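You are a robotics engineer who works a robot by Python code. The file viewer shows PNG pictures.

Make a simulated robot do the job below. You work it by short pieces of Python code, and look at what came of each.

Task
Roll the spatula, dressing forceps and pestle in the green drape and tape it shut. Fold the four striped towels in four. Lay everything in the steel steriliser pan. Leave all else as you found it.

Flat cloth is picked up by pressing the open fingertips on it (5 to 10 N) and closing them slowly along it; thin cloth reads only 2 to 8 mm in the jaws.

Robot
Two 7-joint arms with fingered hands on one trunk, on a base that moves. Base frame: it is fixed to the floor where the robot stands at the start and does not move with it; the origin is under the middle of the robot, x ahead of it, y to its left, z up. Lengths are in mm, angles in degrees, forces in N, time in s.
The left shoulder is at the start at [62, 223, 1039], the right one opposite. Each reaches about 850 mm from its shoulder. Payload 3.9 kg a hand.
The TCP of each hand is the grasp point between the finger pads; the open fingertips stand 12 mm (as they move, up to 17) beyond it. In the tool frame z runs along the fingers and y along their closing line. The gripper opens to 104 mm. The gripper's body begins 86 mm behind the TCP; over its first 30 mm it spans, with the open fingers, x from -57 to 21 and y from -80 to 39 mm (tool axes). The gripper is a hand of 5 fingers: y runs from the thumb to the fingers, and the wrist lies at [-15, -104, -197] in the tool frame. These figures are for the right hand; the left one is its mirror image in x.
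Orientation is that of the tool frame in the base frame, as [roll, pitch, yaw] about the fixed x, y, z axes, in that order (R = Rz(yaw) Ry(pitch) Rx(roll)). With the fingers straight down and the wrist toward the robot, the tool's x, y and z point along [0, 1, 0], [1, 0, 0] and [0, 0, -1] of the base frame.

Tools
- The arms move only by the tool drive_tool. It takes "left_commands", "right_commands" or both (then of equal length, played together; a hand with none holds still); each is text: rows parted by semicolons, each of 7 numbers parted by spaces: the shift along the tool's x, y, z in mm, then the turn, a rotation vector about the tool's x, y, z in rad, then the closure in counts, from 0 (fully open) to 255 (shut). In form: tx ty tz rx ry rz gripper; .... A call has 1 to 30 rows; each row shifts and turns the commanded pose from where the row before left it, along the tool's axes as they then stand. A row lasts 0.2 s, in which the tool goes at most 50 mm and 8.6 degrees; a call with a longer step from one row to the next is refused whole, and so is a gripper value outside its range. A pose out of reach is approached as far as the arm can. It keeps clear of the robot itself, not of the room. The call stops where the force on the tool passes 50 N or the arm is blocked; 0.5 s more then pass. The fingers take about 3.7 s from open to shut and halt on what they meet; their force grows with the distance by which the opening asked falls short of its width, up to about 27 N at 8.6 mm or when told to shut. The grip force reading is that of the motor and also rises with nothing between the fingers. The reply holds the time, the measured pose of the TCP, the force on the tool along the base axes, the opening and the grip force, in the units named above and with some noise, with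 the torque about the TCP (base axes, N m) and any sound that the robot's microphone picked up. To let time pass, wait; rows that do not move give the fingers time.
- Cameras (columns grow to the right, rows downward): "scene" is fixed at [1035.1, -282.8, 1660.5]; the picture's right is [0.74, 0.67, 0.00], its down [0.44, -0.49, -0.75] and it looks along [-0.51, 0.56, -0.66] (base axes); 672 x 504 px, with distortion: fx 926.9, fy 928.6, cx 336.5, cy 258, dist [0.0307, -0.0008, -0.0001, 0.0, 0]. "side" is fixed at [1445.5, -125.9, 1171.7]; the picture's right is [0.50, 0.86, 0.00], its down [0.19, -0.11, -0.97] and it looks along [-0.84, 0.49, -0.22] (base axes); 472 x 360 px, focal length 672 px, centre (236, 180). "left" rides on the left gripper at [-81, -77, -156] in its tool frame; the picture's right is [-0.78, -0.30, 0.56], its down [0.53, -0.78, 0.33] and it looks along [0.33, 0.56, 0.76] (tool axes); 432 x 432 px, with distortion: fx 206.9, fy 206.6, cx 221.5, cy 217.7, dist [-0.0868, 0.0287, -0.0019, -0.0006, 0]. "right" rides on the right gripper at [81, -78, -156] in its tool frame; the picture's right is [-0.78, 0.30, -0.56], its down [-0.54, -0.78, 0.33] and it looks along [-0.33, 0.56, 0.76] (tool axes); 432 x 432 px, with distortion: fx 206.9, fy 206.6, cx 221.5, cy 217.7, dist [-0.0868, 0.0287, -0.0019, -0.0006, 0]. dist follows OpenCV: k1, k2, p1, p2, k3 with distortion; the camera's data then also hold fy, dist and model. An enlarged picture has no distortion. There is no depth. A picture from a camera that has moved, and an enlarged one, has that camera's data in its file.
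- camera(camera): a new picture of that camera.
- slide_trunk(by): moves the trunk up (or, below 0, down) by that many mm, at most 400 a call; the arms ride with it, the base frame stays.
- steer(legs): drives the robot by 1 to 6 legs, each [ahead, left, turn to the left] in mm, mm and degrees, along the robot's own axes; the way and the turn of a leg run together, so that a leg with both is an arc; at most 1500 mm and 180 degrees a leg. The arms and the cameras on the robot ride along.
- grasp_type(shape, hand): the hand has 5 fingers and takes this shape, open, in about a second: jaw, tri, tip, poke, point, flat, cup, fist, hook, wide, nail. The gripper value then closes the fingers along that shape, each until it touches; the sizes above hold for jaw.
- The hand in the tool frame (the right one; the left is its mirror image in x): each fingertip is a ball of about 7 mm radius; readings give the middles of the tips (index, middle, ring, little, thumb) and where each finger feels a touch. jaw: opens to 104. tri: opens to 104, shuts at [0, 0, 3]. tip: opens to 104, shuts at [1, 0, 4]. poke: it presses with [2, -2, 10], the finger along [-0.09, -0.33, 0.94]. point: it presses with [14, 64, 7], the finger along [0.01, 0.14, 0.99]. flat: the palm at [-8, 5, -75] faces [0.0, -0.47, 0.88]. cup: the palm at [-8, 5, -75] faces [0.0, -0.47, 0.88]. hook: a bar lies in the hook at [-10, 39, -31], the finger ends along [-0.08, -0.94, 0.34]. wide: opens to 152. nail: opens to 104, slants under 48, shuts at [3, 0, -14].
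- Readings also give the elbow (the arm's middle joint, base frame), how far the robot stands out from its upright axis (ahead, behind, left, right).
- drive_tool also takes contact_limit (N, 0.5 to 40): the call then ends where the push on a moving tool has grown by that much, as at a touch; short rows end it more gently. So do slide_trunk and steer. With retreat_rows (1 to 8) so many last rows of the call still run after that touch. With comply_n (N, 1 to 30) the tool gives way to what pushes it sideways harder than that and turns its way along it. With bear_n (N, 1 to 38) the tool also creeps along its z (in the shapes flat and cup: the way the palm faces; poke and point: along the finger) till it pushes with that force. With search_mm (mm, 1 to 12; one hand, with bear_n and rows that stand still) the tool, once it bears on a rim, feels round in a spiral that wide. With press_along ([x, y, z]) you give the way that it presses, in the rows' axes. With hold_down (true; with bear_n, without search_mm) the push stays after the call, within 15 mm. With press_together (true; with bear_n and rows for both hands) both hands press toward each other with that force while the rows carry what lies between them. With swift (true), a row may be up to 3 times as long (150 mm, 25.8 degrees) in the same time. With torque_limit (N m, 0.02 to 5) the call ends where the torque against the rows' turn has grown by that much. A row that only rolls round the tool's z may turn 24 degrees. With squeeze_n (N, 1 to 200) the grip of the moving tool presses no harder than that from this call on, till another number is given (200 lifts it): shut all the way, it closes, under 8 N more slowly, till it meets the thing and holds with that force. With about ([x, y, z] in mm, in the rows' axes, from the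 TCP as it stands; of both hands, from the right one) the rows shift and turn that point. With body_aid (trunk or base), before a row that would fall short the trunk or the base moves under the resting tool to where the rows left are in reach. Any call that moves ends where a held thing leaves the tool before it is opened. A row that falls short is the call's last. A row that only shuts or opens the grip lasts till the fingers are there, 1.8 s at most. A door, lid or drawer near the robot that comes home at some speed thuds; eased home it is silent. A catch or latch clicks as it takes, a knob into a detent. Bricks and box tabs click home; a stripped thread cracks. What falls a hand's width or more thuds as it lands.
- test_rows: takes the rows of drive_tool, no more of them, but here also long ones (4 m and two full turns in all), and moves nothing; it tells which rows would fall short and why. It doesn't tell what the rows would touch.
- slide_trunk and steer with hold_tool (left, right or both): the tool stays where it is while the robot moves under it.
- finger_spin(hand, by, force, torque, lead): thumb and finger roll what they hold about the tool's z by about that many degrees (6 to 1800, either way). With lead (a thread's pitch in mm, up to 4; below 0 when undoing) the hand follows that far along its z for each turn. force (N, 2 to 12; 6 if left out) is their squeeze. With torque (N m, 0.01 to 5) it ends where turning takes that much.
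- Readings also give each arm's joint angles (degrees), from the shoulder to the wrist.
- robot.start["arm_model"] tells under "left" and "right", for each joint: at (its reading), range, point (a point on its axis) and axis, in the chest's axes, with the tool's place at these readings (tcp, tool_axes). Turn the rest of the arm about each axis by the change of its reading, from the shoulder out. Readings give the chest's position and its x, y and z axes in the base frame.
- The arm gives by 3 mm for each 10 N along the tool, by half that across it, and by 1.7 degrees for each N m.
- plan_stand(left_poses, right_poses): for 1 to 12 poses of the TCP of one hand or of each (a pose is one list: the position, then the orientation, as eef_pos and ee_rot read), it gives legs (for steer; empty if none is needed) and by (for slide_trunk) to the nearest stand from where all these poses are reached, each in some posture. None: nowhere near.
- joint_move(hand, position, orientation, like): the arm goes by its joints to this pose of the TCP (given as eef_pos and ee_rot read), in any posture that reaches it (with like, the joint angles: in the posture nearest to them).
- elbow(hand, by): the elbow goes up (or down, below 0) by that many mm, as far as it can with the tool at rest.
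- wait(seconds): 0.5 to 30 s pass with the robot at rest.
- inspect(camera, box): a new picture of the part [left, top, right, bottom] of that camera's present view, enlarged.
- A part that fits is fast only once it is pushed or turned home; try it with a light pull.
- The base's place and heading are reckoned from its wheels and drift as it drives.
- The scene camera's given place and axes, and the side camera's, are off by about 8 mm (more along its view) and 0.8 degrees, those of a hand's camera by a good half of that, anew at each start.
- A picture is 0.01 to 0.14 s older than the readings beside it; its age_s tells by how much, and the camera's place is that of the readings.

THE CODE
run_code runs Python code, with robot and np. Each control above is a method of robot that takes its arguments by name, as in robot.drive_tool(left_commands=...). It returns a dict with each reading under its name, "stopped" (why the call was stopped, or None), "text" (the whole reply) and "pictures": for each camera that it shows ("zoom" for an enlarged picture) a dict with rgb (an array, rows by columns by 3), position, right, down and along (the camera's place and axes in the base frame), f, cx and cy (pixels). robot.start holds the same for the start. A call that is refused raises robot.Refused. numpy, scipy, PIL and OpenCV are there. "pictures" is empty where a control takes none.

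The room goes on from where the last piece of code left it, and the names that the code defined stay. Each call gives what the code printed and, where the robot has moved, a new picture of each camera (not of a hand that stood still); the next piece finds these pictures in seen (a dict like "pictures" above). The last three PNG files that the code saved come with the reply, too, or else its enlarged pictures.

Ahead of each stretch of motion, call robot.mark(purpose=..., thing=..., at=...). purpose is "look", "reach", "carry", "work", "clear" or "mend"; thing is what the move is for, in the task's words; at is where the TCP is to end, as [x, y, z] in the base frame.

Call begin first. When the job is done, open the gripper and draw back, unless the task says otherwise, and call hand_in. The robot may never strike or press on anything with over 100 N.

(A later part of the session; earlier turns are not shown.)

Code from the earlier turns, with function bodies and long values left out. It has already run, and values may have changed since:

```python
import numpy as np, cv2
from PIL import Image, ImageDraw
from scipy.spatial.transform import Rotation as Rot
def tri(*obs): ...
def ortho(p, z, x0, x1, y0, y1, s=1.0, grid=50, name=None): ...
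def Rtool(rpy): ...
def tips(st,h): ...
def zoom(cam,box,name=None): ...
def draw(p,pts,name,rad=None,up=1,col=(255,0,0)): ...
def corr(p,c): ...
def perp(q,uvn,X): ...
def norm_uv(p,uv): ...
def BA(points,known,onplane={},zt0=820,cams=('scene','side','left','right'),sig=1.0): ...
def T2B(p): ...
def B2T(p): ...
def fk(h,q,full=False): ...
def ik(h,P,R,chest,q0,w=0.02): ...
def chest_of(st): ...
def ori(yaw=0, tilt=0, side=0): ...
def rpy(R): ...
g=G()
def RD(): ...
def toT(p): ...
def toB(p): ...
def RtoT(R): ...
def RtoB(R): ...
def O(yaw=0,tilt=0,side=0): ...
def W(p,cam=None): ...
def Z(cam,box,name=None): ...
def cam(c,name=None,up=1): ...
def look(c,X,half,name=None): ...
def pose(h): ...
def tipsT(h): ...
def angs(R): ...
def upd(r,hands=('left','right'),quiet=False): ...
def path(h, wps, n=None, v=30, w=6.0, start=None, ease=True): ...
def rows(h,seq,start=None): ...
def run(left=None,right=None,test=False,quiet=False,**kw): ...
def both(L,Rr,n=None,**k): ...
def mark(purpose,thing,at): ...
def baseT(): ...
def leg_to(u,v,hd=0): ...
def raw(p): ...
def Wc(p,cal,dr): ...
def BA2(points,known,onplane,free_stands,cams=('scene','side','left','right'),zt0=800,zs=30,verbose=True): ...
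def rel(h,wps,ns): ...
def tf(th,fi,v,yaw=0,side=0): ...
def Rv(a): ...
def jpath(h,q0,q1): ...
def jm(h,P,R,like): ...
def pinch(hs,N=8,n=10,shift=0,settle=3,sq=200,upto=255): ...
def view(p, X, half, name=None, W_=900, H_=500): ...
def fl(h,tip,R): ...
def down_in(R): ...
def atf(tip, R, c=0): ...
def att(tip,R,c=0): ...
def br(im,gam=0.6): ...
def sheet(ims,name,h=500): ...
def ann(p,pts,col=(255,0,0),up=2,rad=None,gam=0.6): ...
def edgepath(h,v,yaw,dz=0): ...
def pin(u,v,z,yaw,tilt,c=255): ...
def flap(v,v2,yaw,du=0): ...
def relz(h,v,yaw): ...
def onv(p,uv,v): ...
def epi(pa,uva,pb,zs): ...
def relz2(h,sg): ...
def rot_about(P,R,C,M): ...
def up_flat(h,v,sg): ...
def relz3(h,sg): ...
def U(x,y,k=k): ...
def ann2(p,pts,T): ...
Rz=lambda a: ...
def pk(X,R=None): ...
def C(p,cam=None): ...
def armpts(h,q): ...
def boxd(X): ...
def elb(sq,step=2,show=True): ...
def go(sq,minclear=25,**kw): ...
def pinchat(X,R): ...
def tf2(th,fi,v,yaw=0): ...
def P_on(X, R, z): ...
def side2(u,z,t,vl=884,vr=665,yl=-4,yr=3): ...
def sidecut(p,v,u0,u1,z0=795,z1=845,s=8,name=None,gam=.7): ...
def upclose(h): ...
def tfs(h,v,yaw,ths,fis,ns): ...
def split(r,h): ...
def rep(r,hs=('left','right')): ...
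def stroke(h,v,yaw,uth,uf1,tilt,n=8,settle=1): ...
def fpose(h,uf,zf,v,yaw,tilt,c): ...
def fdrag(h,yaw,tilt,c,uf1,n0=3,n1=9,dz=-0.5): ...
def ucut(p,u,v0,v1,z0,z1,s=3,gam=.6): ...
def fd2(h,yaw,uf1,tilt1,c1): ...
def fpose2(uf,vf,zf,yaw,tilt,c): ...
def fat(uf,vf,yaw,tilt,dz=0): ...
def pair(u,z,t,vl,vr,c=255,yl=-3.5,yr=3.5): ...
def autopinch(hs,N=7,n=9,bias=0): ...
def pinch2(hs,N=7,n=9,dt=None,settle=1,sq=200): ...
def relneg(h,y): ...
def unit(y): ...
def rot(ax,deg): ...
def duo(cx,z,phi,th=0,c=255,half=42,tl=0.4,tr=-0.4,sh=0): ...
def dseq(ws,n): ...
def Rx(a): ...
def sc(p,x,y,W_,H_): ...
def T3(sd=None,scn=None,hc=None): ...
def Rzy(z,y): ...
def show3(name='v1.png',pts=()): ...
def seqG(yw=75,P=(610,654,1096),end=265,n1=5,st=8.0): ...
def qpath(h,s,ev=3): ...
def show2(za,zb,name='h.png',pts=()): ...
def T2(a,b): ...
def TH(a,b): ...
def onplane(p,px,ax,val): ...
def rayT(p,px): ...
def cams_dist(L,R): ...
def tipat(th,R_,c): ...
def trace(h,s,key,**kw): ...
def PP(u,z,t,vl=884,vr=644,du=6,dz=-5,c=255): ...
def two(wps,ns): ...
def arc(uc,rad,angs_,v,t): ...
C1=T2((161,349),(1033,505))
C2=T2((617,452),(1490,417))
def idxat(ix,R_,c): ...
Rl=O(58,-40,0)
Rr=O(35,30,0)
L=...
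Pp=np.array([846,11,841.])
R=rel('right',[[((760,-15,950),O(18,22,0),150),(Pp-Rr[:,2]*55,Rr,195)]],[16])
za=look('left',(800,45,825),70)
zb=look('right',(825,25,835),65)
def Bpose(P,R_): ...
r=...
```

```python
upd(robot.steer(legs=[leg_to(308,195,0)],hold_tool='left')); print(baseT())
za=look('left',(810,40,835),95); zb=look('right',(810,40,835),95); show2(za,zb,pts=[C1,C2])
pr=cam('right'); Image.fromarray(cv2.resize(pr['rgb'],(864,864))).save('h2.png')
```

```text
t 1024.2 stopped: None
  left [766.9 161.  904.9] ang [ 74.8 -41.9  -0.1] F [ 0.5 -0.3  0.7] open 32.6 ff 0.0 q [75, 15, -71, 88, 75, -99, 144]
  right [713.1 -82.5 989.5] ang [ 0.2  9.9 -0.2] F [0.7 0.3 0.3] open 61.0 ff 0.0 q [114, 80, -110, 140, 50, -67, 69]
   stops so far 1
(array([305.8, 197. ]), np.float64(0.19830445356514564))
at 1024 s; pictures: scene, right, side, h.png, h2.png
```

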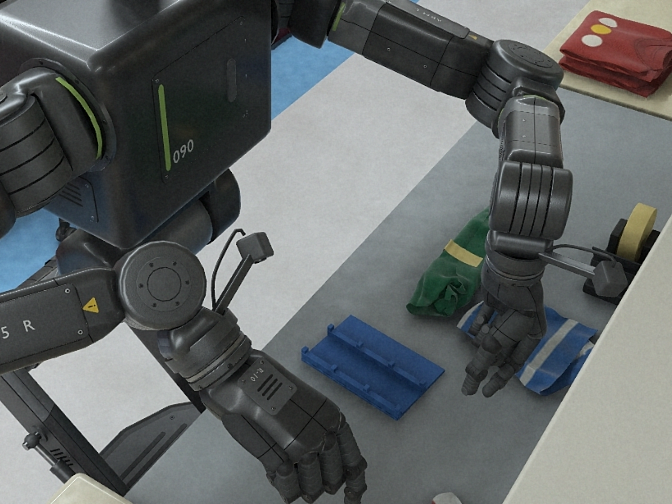

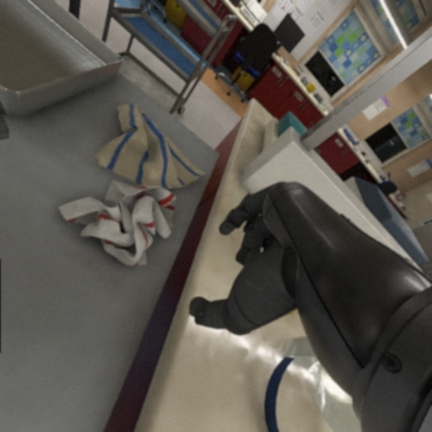

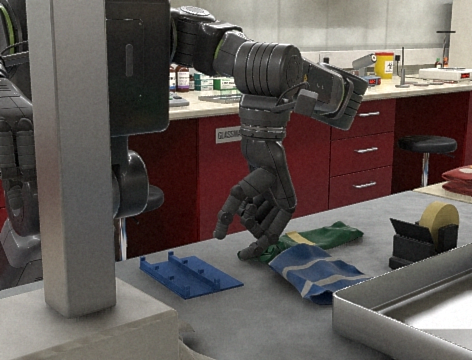

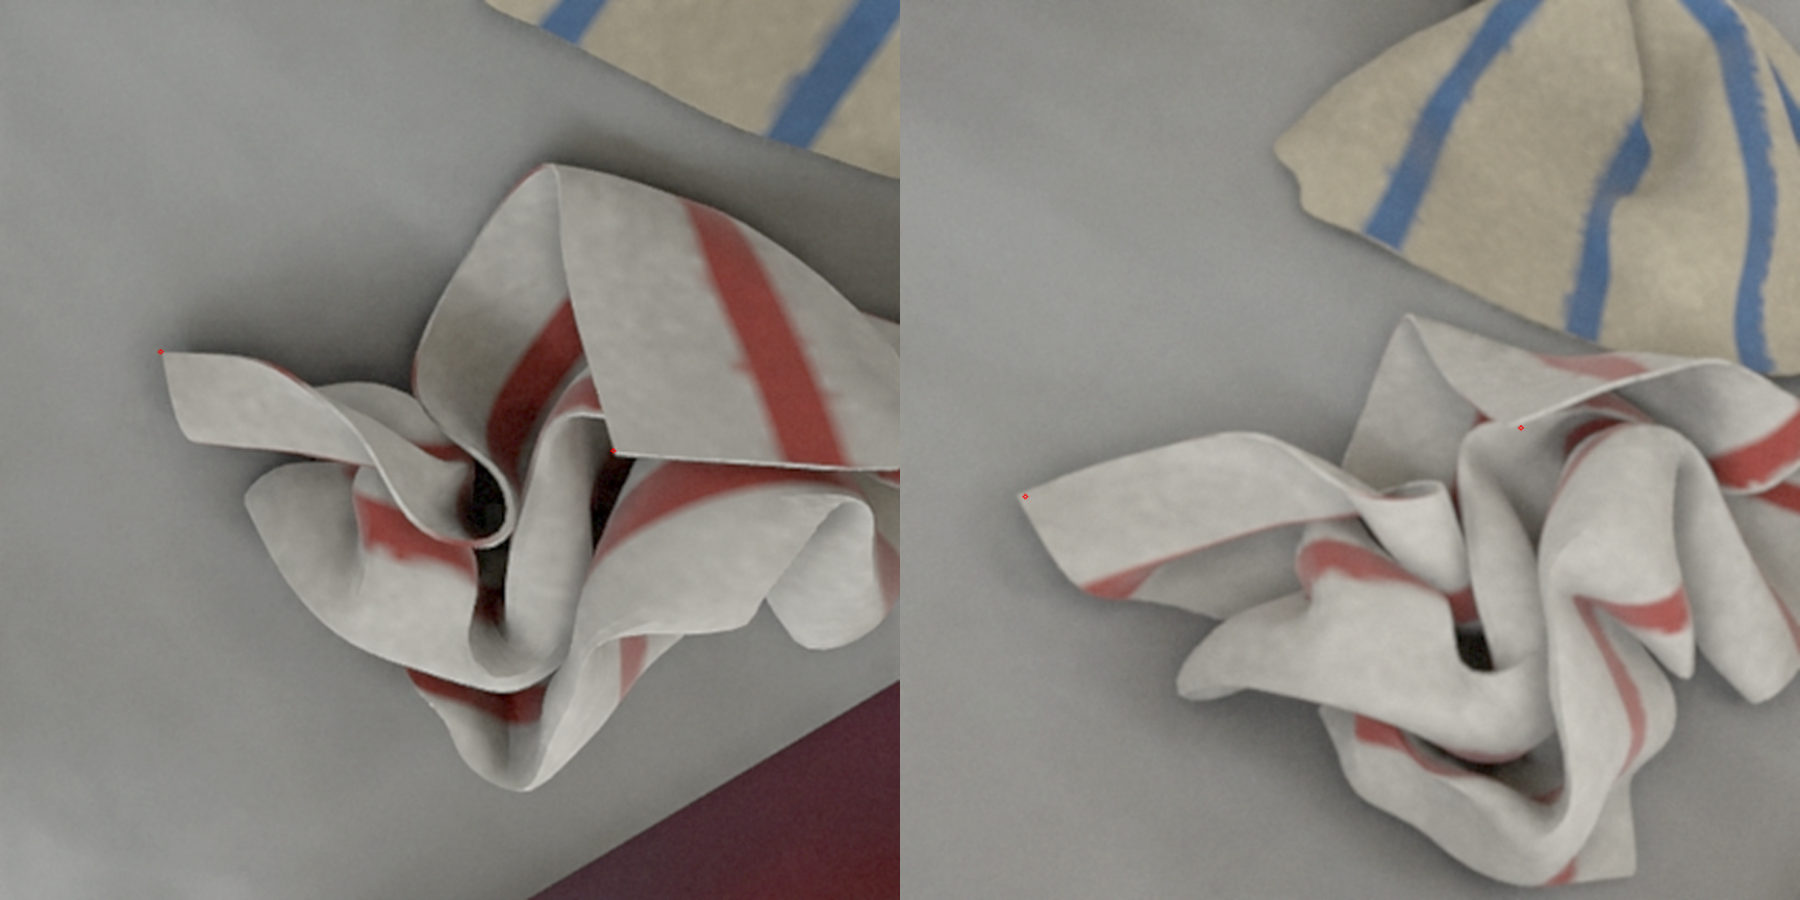

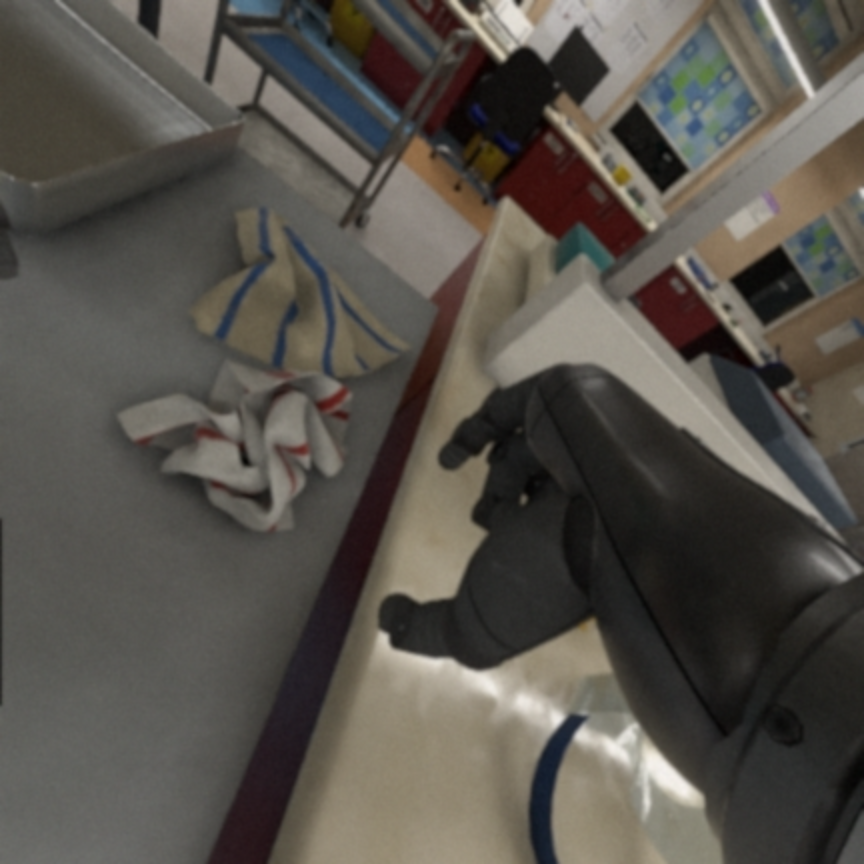

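```python
for px in [(590,680),(640,830),(700,790),(560,740),(495,375),(380,590),(275,860),(505,198)]:
    print(px,onplane(pr,sc(pr,px[0],px[1],864,864),2,900).round())
zg=look('right',(660,-250,920),110); zs=look('left',(660,-250,930),200)
Image.fromarray(np.hstack([cv2.resize(ann(z,(),up=2,gam=.8),(800,800)) for z in (zg,zs)])).save('v1.png')
print(toT(np.array(g.st['right_elbow'])).round())
```

```text
(590, 680) [ 722. -302.  900.]
(640, 830) [ 644. -348.  900.]
(700, 790) [ 682. -436.  900.]
(560, 740) [ 676. -267.  900.]
(495, 375) [ 980. -165.  900.]
(380, 590) [ 713. -108.  900.]
(275, 860) [596. -99. 900.]
(505, 198) [1487. -119.  900.]
[ 403. -345. 1177.]
at 1024 s; pictures: v1.png
```

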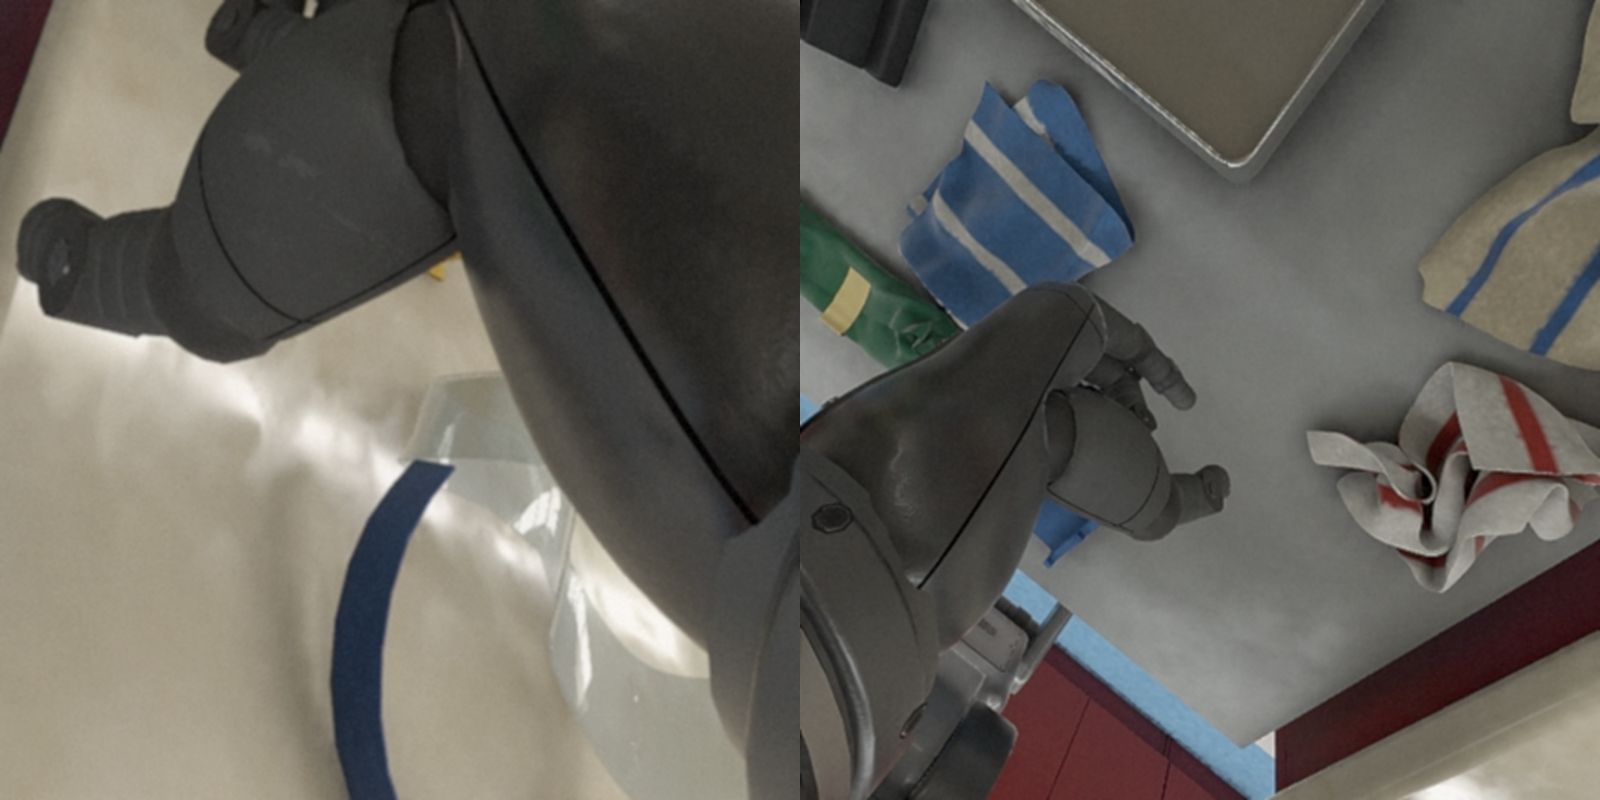

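```python
Rl=O(58,-40,0); Rr=O(28,24,0)
L=rel('left',[[idxat((808,120,845),O(64,-41,0),185),idxat((808,89,812),Rl,190)],idxat((805,85,809.5),Rl,190),[idxat((790,60,809.5),Rl,190),idxat((784,63,809.5),Rl,195)]],[8,2,6])
Pp=np.array([846,11,841.])
R=rel('right',[[((780,-35,960),O(15,18,0),150),(Pp-Rr[:,2]*55,Rr,195)]],[16])
print(cams_dist(L,R))
r=go({'left':L,'right':R})
print(toT(np.array(g.st['right_elbow'])).round(), tipsT('left').round()[[0,4]])
za=look('left',(800,45,825),70); zb=look('right',(825,25,835),65); show2(za,zb)
```

```text
129.0
left arm clearance 193 at row 15 [ 790.  100. 1043.] | end elbow [ 646.  364. 1082.] q [ 80.  -6. -91.  59.  81. -82. 123.] ikerr 0.0
right arm clearance 31 at row 15 [ 451. -294. 1002.] | end elbow [ 451. -294. 1002.] q [ 37.  56. -44. 114.  40. -39.  26.] ikerr 0.0
t 1027.8 stopped: stopped in row 16 (left hand): the held thing left the tool; the commanded pose is now the measured one
  left [777.7  52.5 825. ] ang [ 58.2 -39.9  -0.1] F [ 0.4 -0.4  0.9] open 19.5 ff 0.1 q [76, -6, -84, 59, 73, -86, 123]
  right [825.7   0.  891. ] ang [27.9 23.9 -0. ] F [0.5 0.6 0.5] open 21.3 ff 0.1 q [90, 63, -110, 115, 14, -25, 75]
   left joints allow a turn about the tool's z of [90.0, -30.0]
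   right joints allow a turn about the tool's z of [100.0, -190.0]
   stops so far 1
   stopped in row 16 (left hand) the held thing left the tool; the commanded pose is now the measured one
[ 494. -310. 1138.] [[784.  62. 811.]
 [769.  39. 834.]]
at 1028 s; pictures: scene, right, left, side, h.png
```

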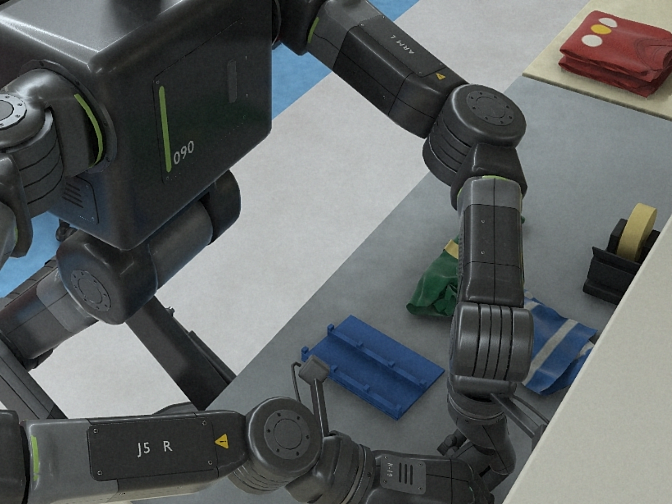

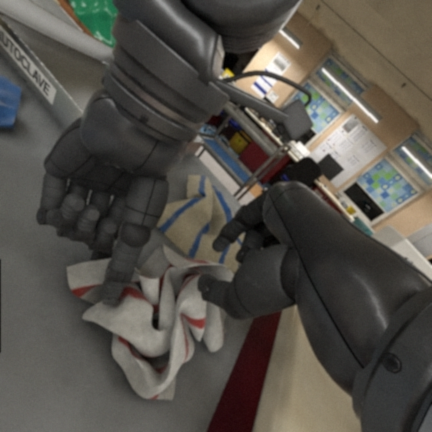

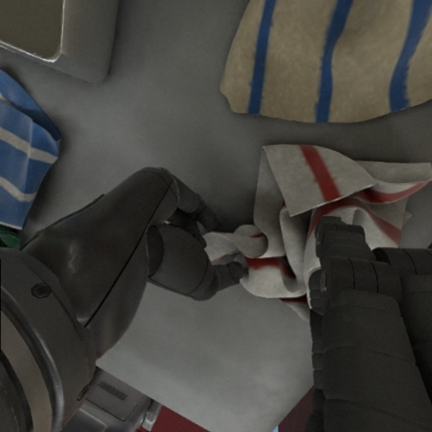

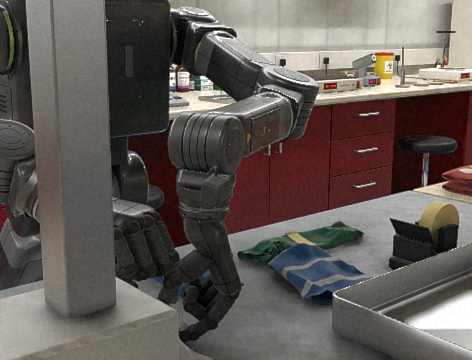

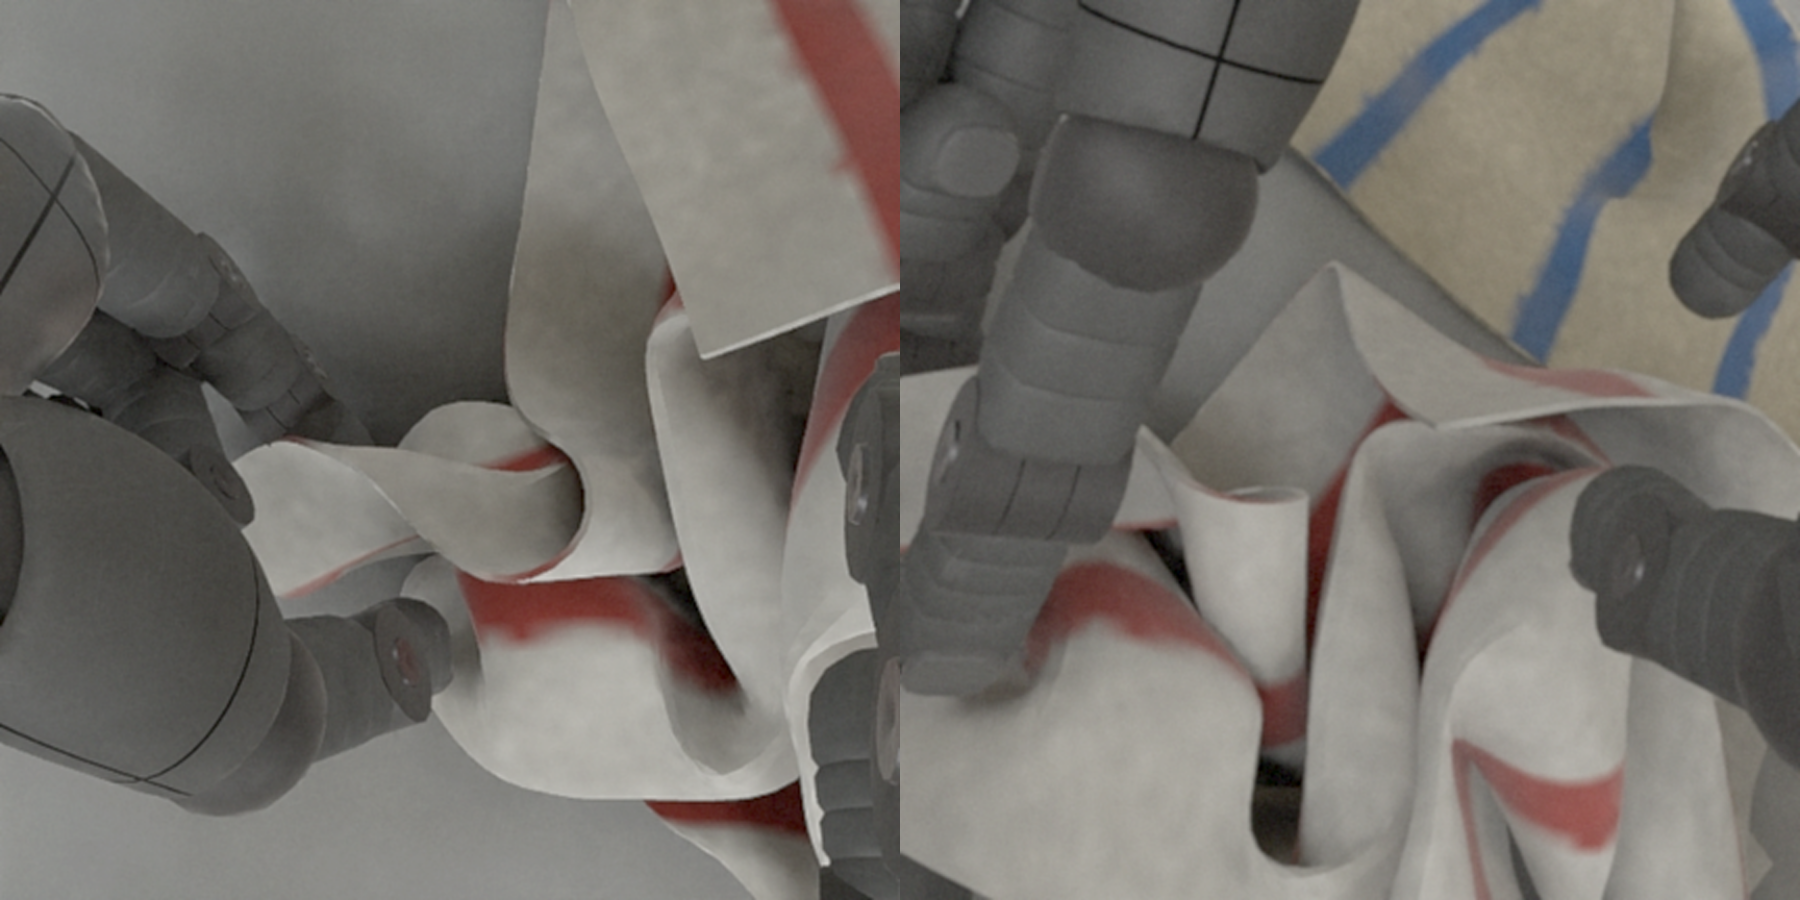

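```python
C2=T2((702,357),(1436,428)); T2((885,290),(1620,402)); T2((640,195),(1375,375))
z3=look('right',(780,65,820),50); z1=look('side',(785,65,820),50)
Image.fromarray(np.hstack([cv2.resize(ann(z3,[C1,tipsT('left')[0],tipsT('left')[4]],up=2,gam=.7),(800,800)),cv2.resize(ann(z1,[C1],up=2,gam=.7),(1050,800))])).save('v1.png')
```

```text
[832.3  18.2 839.8] [0.4 0.4]
[851.1   3.5 854. ] [1.4 1.4]
[847.8  33.4 821. ] [0. 0.]
at 1028 s; pictures: v1.png
```

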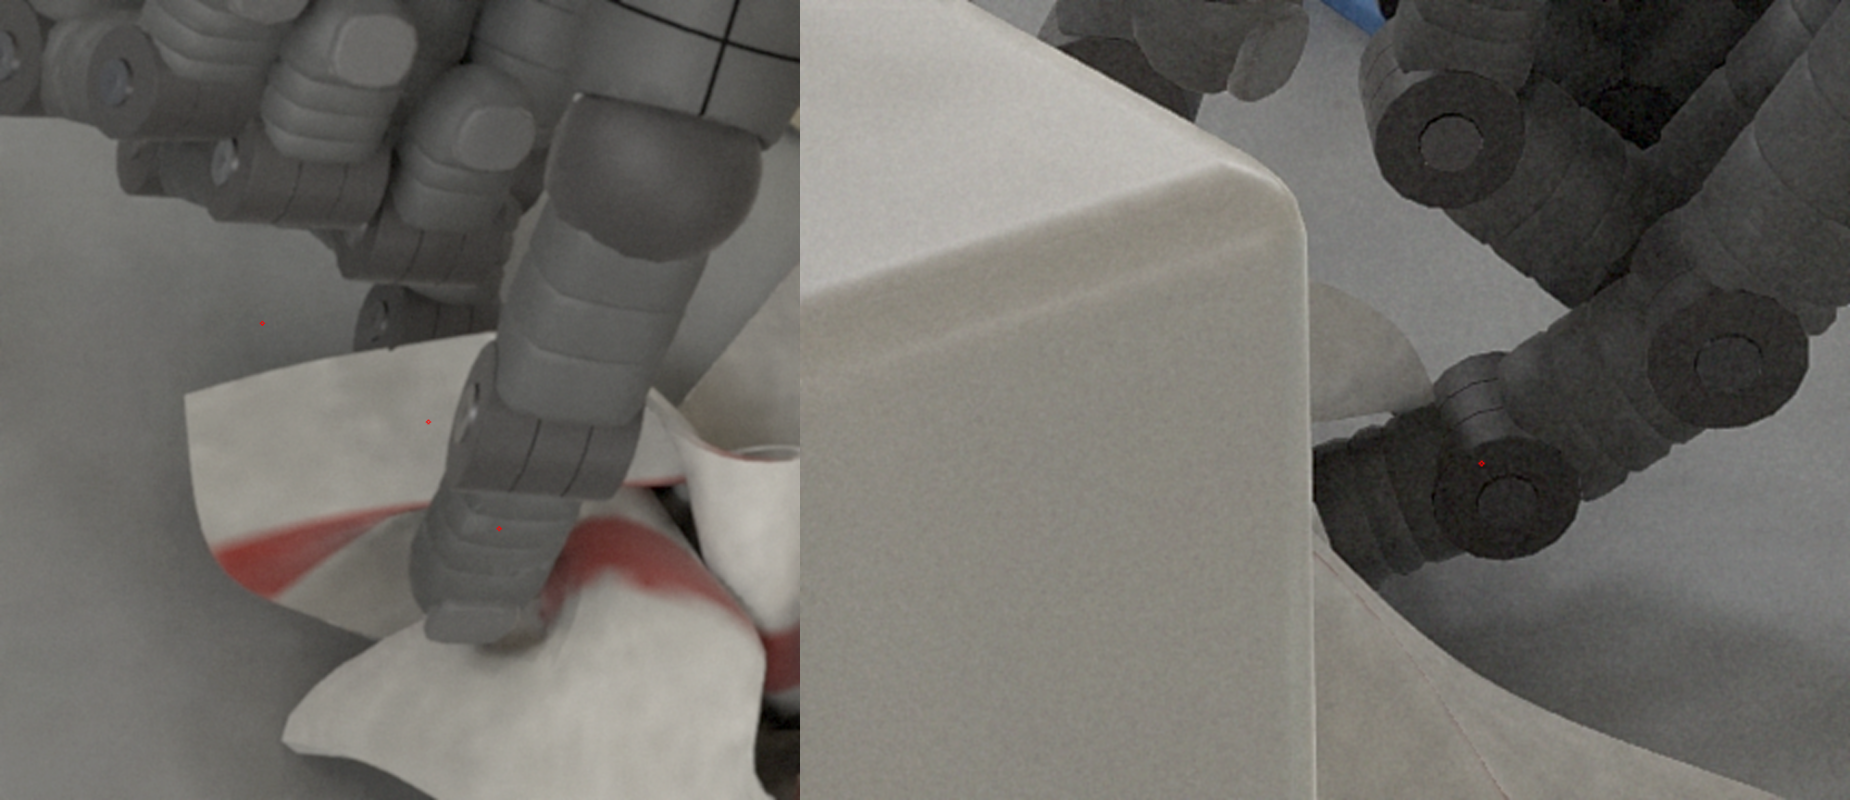

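```python
g.grip['left']=195
Pp=np.array([849.5,17,838.5])-Rr[:,2]*3
L=rel('left',[idxat((779,66,811.5),Rl,200),idxat((779,66,812.5),Rl,255),idxat((779,66,812.5),Rl,255)],[2,5,2])
R=rel('right',[[(Pp-Rr[:,2]*20,Rr,195),(Pp,Rr,195)],(Pp,Rr,195)],[7,2])
print(cams_dist(L,R))
r=go({'left':L,'right':R},squeeze_n=9)
za=look('left',(820,30,830),60); zb=look('right',(825,25,835),65); show2(za,zb)
```

```text
112.0
left arm clearance 188 at row 8 [ 789.  111. 1038.] | end elbow [ 648.  376. 1079.] q [ 80.  -4. -91.  61.  81. -81. 123.] ikerr 0.0
right arm clearance -11 at row 6 [ 459. -262.  960.] | end elbow [ 459. -262.  960.] q [ 33.  47. -43. 106.  36. -37.  21.] ikerr 0.0
NOT RUN
at 1028 s; pictures: scene, side, h.png
```

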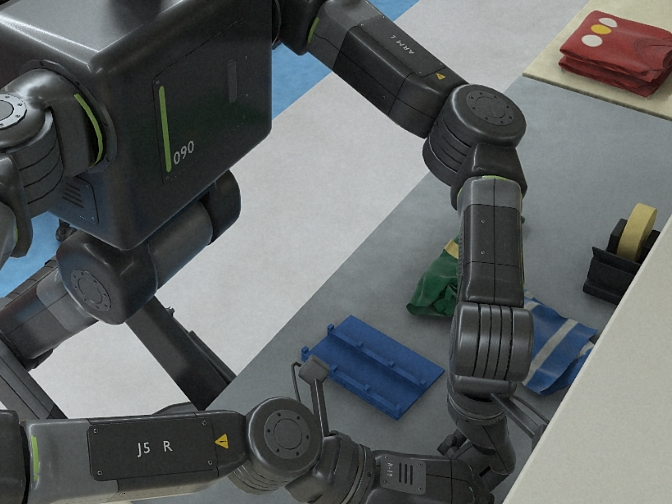

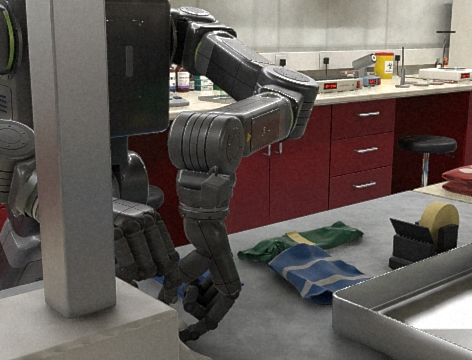

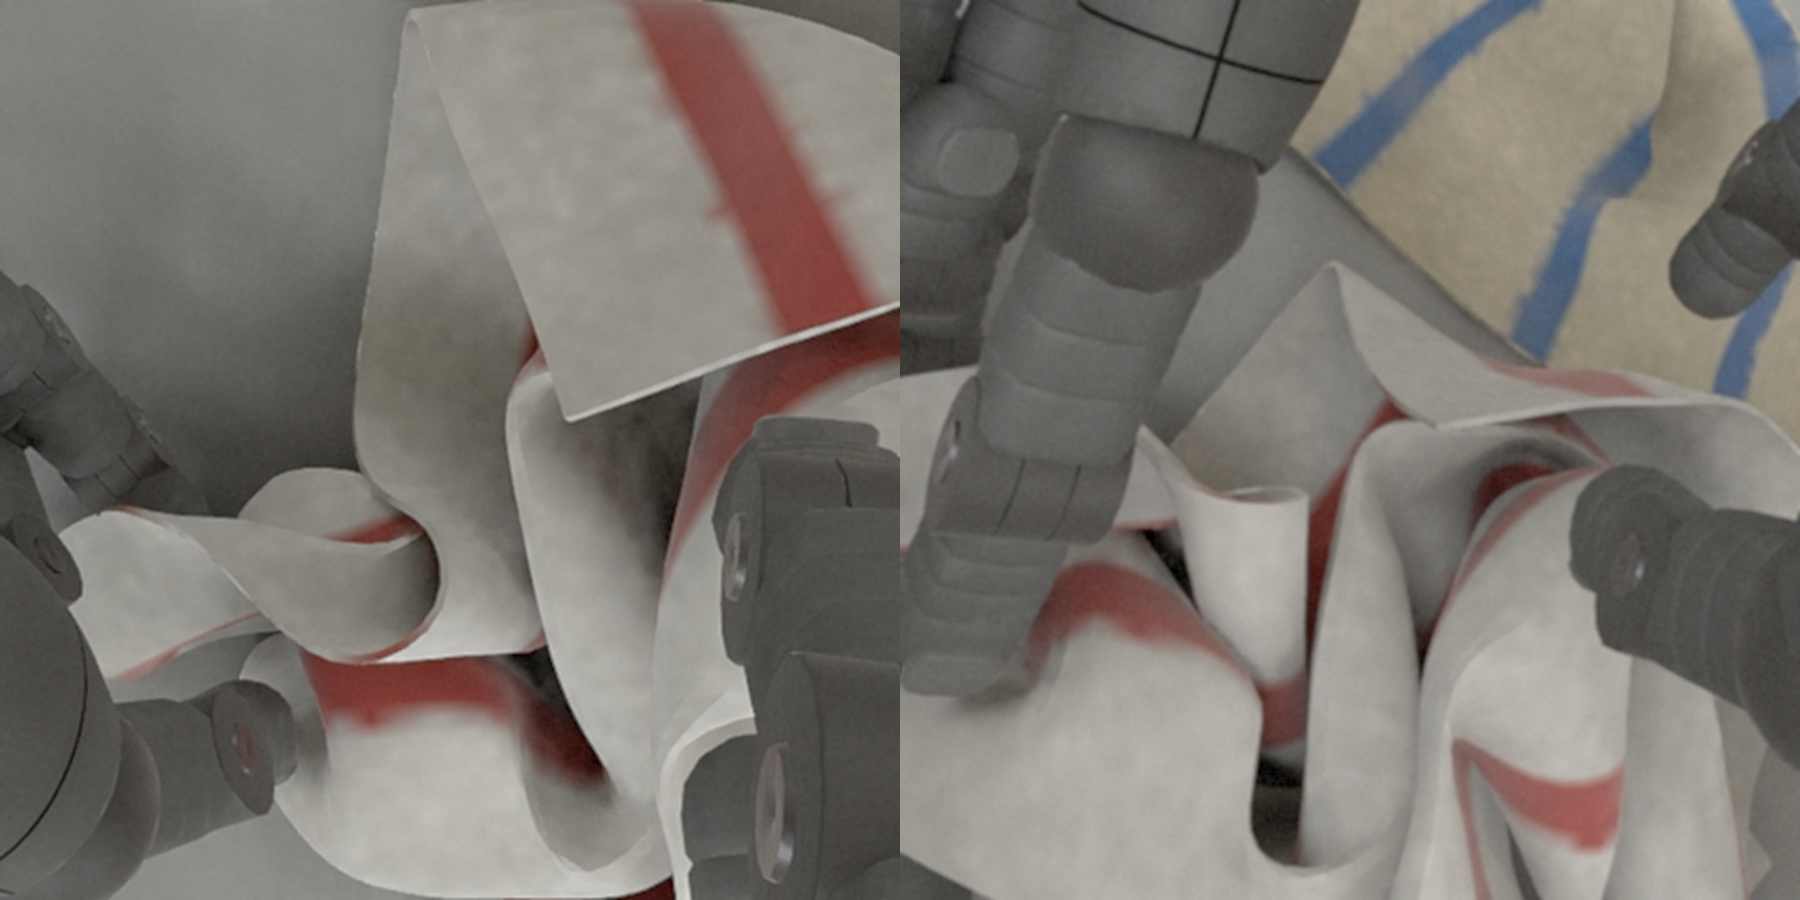

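```python
r=go({'left':L,'right':R},minclear=-30,squeeze_n=9)
print(toT(np.array(g.st['right_elbow'])).round())
za=look('left',(820,30,830),60); zb=look('right',(825,25,835),65); show2(za,zb)
```

```text
left arm clearance 188 at row 8 [ 789.  111. 1038.] | end elbow [ 648.  376. 1079.] q [ 80.  -4. -91.  61.  81. -81. 123.] ikerr 0.0
right arm clearance -11 at row 6 [ 459. -262.  960.] | end elbow [ 459. -262.  960.] q [ 33.  47. -43. 106.  36. -37.  21.] ikerr 0.0
t 1030.8 stopped: None
  left [777.4  63.  819.9] ang [ 58.2 -39.9  -0.1] F [ 0.1 -0.4  0.6] open 8.8 ff 9.0 q [75, -4, -84, 61, 73, -86, 123]
  right [848.   16.  841.9] ang [27.8 23.9 -0. ] F [0.6 0.8 1. ] open 21.1 ff 0.0 q [79, 57, -104, 106, 5, -24, 80]
   left_mean force [0.25, -0.36, 0.68]
   right_mean force [0.53, 0.92, 0.79]
   left joints allow a turn about the tool's z of [90.0, -30.0]
   right joints allow a turn about the tool's z of [90.0, -190.0]
   stops so far 1
[ 518. -290. 1102.]
at 1031 s; pictures: scene, right, left, side, h.png
```

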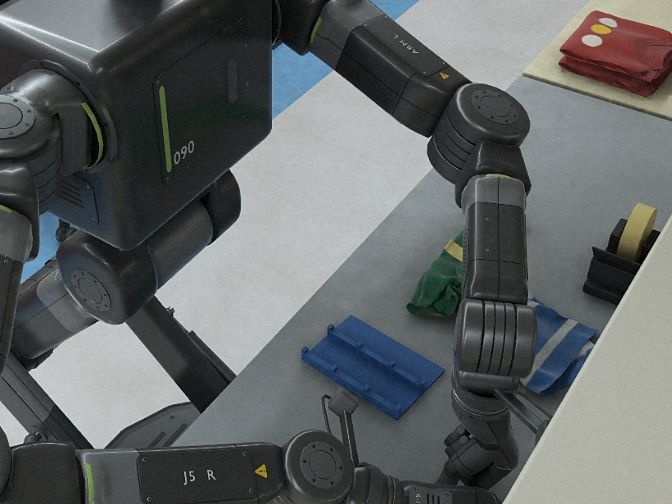

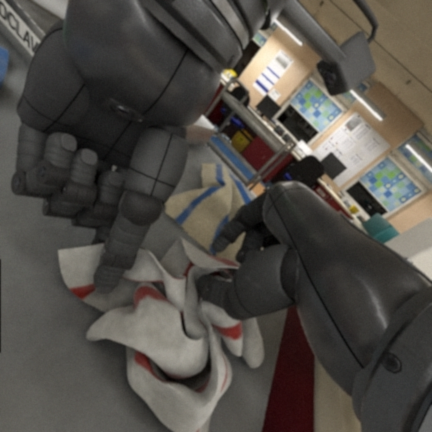

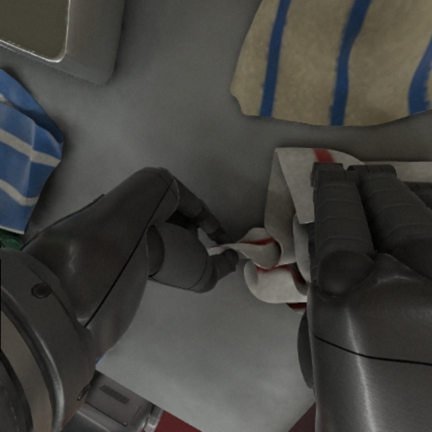

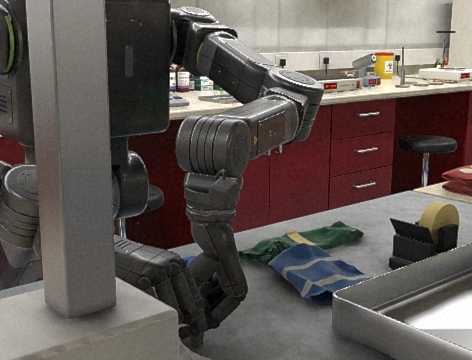

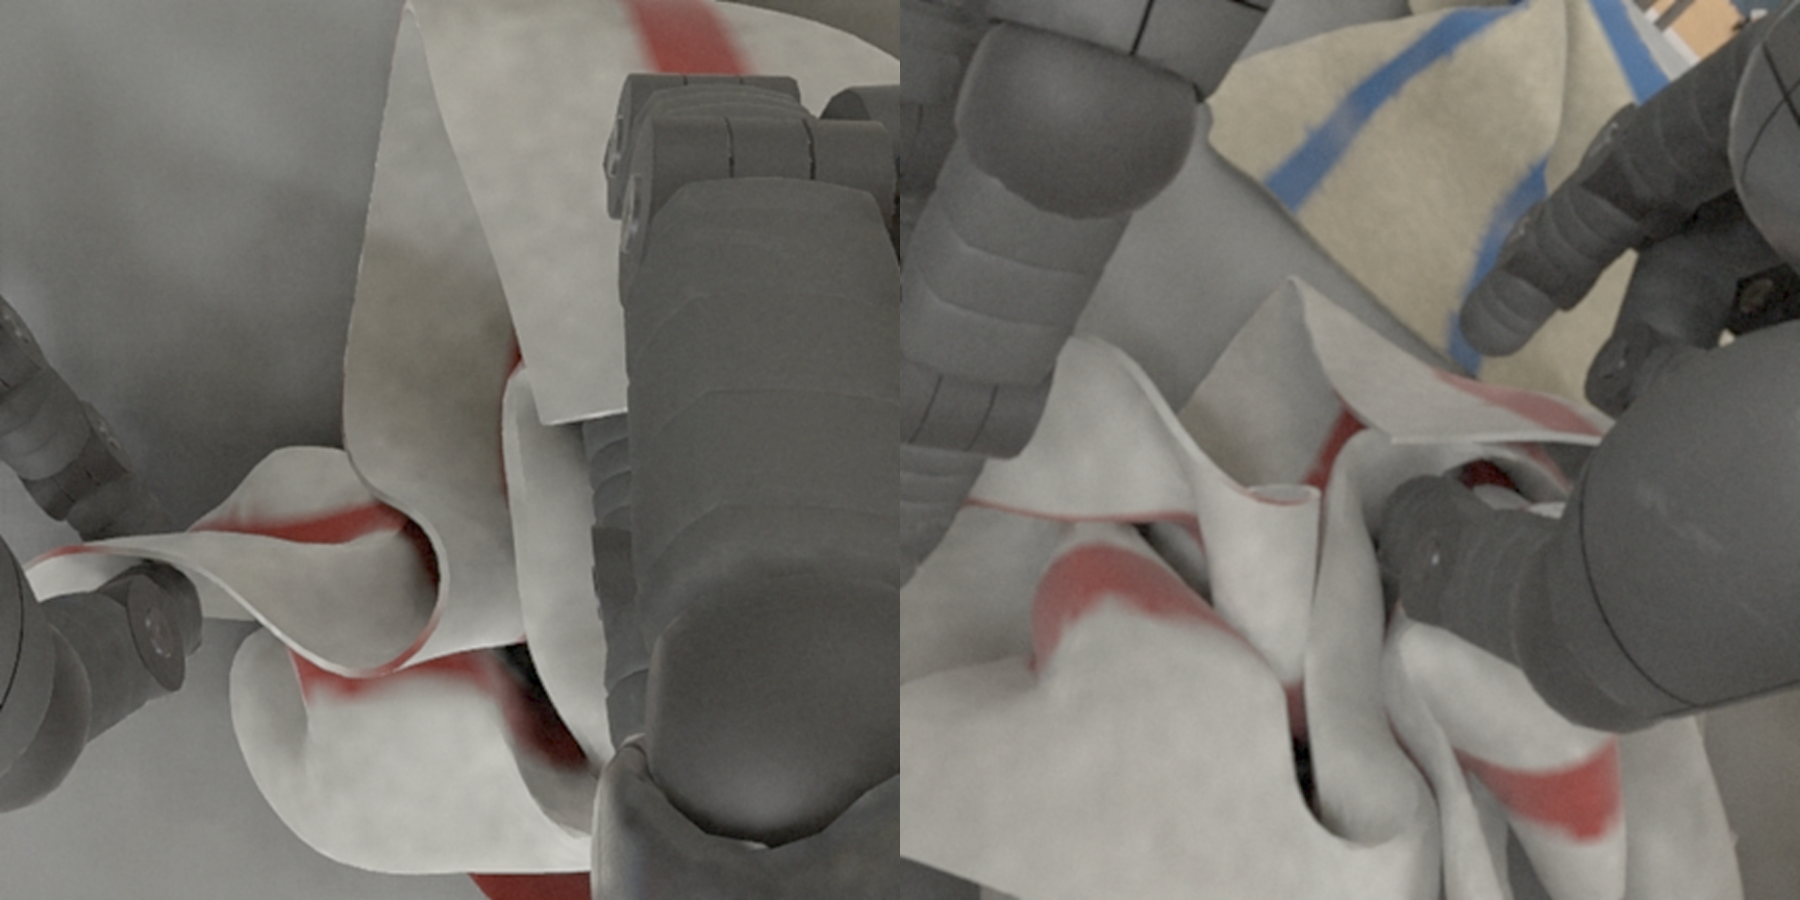

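```python
C2=T2((541,424),(1393,441)); T2((520,372),(1365,432)); T2((625,412),(1480,440))
print(tipsT('right').round()[[0,4]])
```

```text
[829.8  20.3 835.4] [0.3 0.3]
[833.8  24.3 828.6] [0.2 0.2]
[836.7  12.4 842.2] [1. 1.]
[[865.  24. 845.]
 [833.   8. 831.]]
at 1031 s; pictures: none, as the robot has not moved
```

```python
P,R_=pose('right')
R=rel('right',[(P+[2,0,7],R_,195),(P+[5,4,7],R_,255),(P+[5,4,7],R_,255),[(P+[2,0,32],R_,255)]],[2,5,2,4])
r=run(right=R,squeeze_n=9)
za=look('left',(820,30,840),70); zb=look('right',(825,25,850),70); show2(za,zb)
```

```text
t 1036.1 stopped: None
  right [849.7  16.1 874.2] ang [27.8 24.   0.1] F [0.7 0.9 0.6] open 0.0 ff 9.3 q [86, 58, -108, 109, 12, -25, 78]
   right joints allow a turn about the tool's z of [90.0, -190.0]
   stops so far 1
at 1037 s; pictures: scene, right, side, h.png
```

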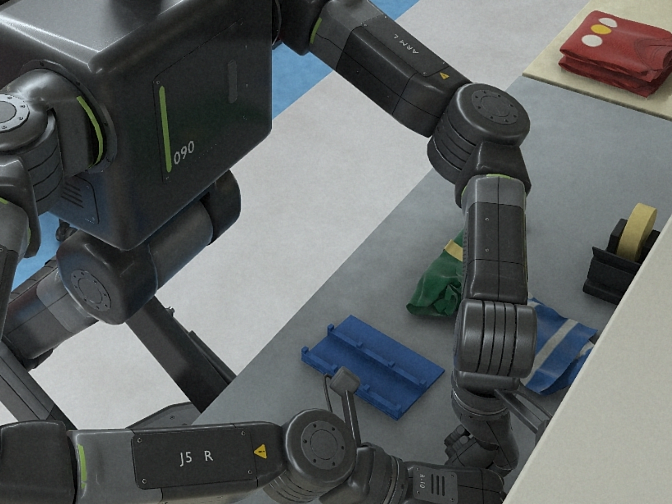

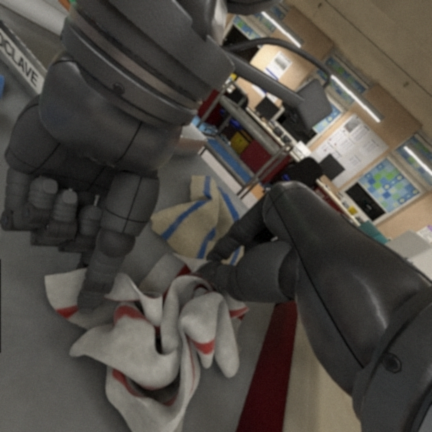

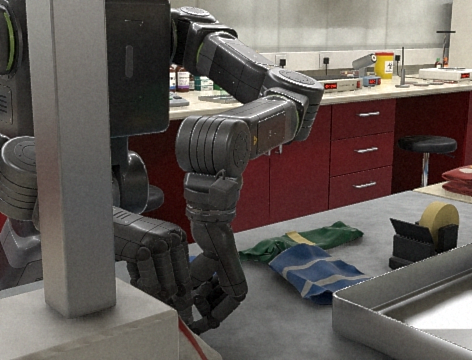

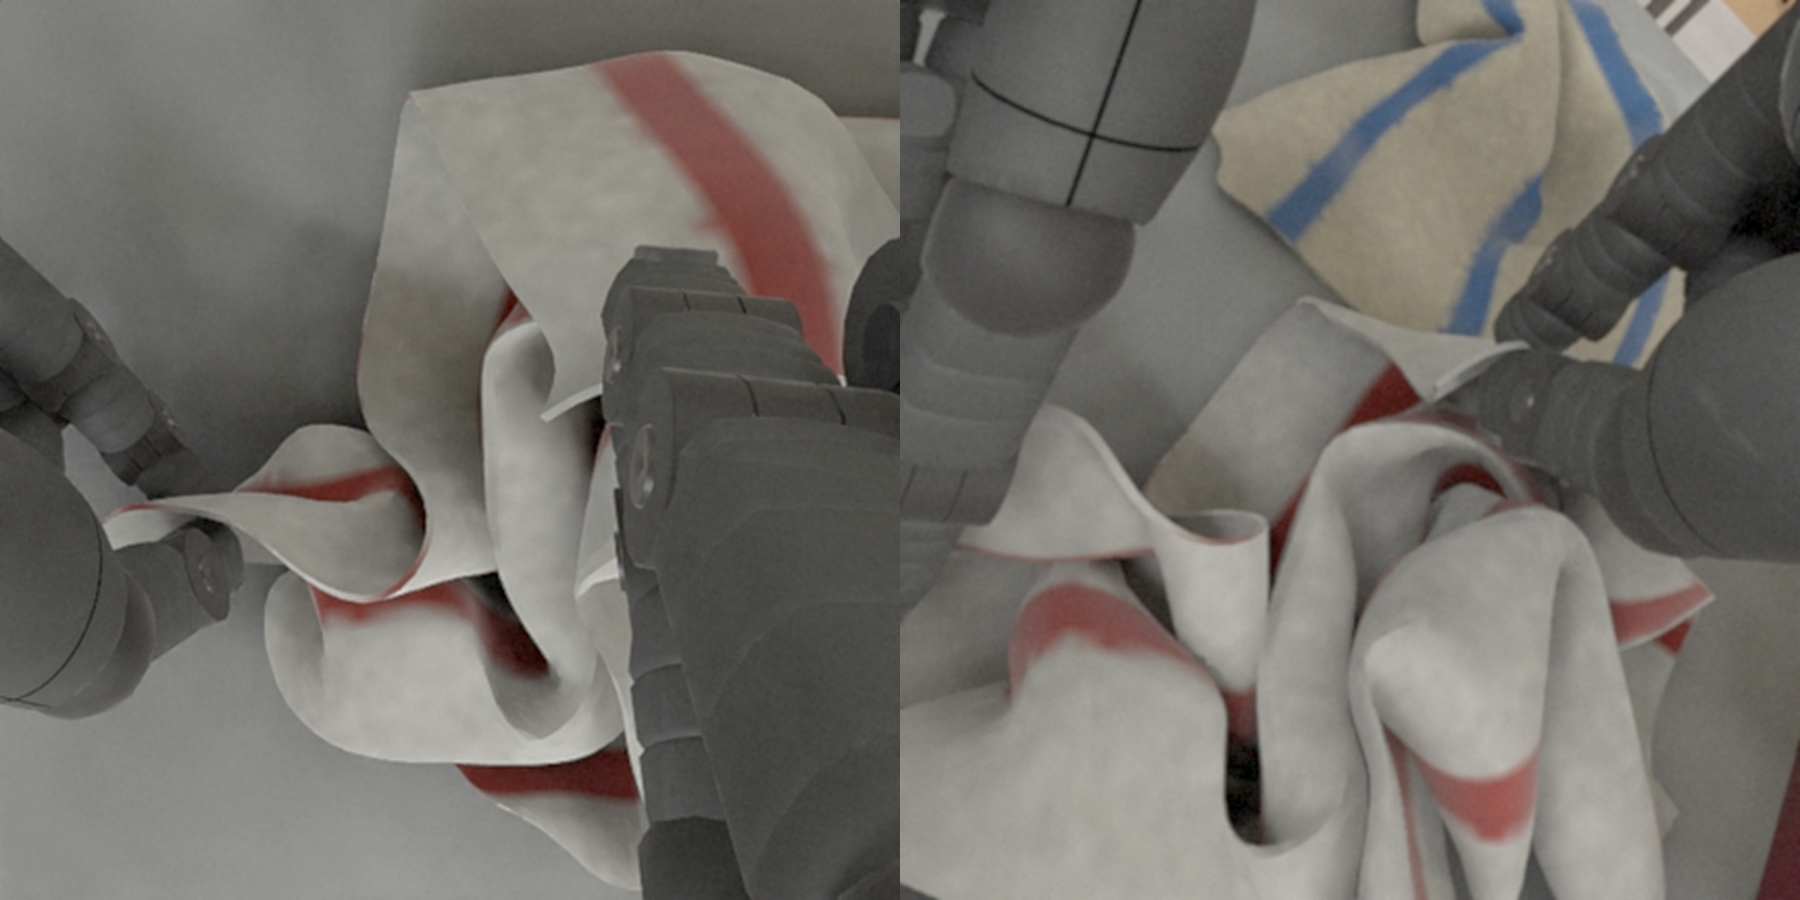

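```python
mark('carry','white and red striped towel: lift and spread',(830,220,1120))
L=rel('left',[[((785,110,890),O(45,-28,0),255),((805,220,1010),O(18,-5,0),255),((825,325,1120),O(0,15,0),255)]],[20])
R=rel('right',[[((852,10,935),O(24,20,10),255),((845,45,1030),O(12,12,32),255),((830,110,1120),Rv(5)@Rx(52)@O(0,0),255)]],[20])
print(cams_dist(L,R),[round(np.linalg.norm(a[0]-b[0])) for a,b in zip(L,R)][::2])
r=go({'left':L,'right':R},minclear=-30)
print(toT(np.array(g.st['right_elbow'])).round(), g.st['left_wrist_force'])
z1=look('side',(830,220,980),230); z2=look('scene',(800,220,980),230); z3=look('right',(830,200,1000),170)
show3('v1.png')
```

```text
112.0 [104, 115, 130, 145, 157, 169, 182, 194, 205, 213]
left arm clearance 195 at row 0 [ 788.  111. 1045.] | end elbow [ 571.  622. 1244.] q [113.  43. -89. 115.  60. -81.  75.] ikerr 0.0
right arm clearance 48 at row 2 [ 483. -288. 1019.] | end elbow [ 546. -272. 1096.] q [ 75.  50. -54. 111.  73. -52.  74.] ikerr 0.0
t 1041.9 stopped: None
  left [ 826.7  324.6 1119.6] ang [-0.3 14.9 -0.1] F [ 0.5 -0.2  0.3] open 8.5 ff 8.9 q [108, 42, -83, 115, 58, -85, 72]
  right [ 829.7  110.4 1118.6] ang [ 0.1  5.  52. ] F [0.8 1.  2.2] open 0.0 ff 9.0 q [128, 52, -123, 111, 87, -16, 84]
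   left joints allow a turn about the tool's z of [210.0, -120.0]
   right joints allow a turn about the tool's z of [160.0, -10.0]
   stops so far 1
[ 512. -274. 1270.] [0.5, -0.1, 0.3]
at 1043 s; pictures: scene, right, left, side, v1.png
```

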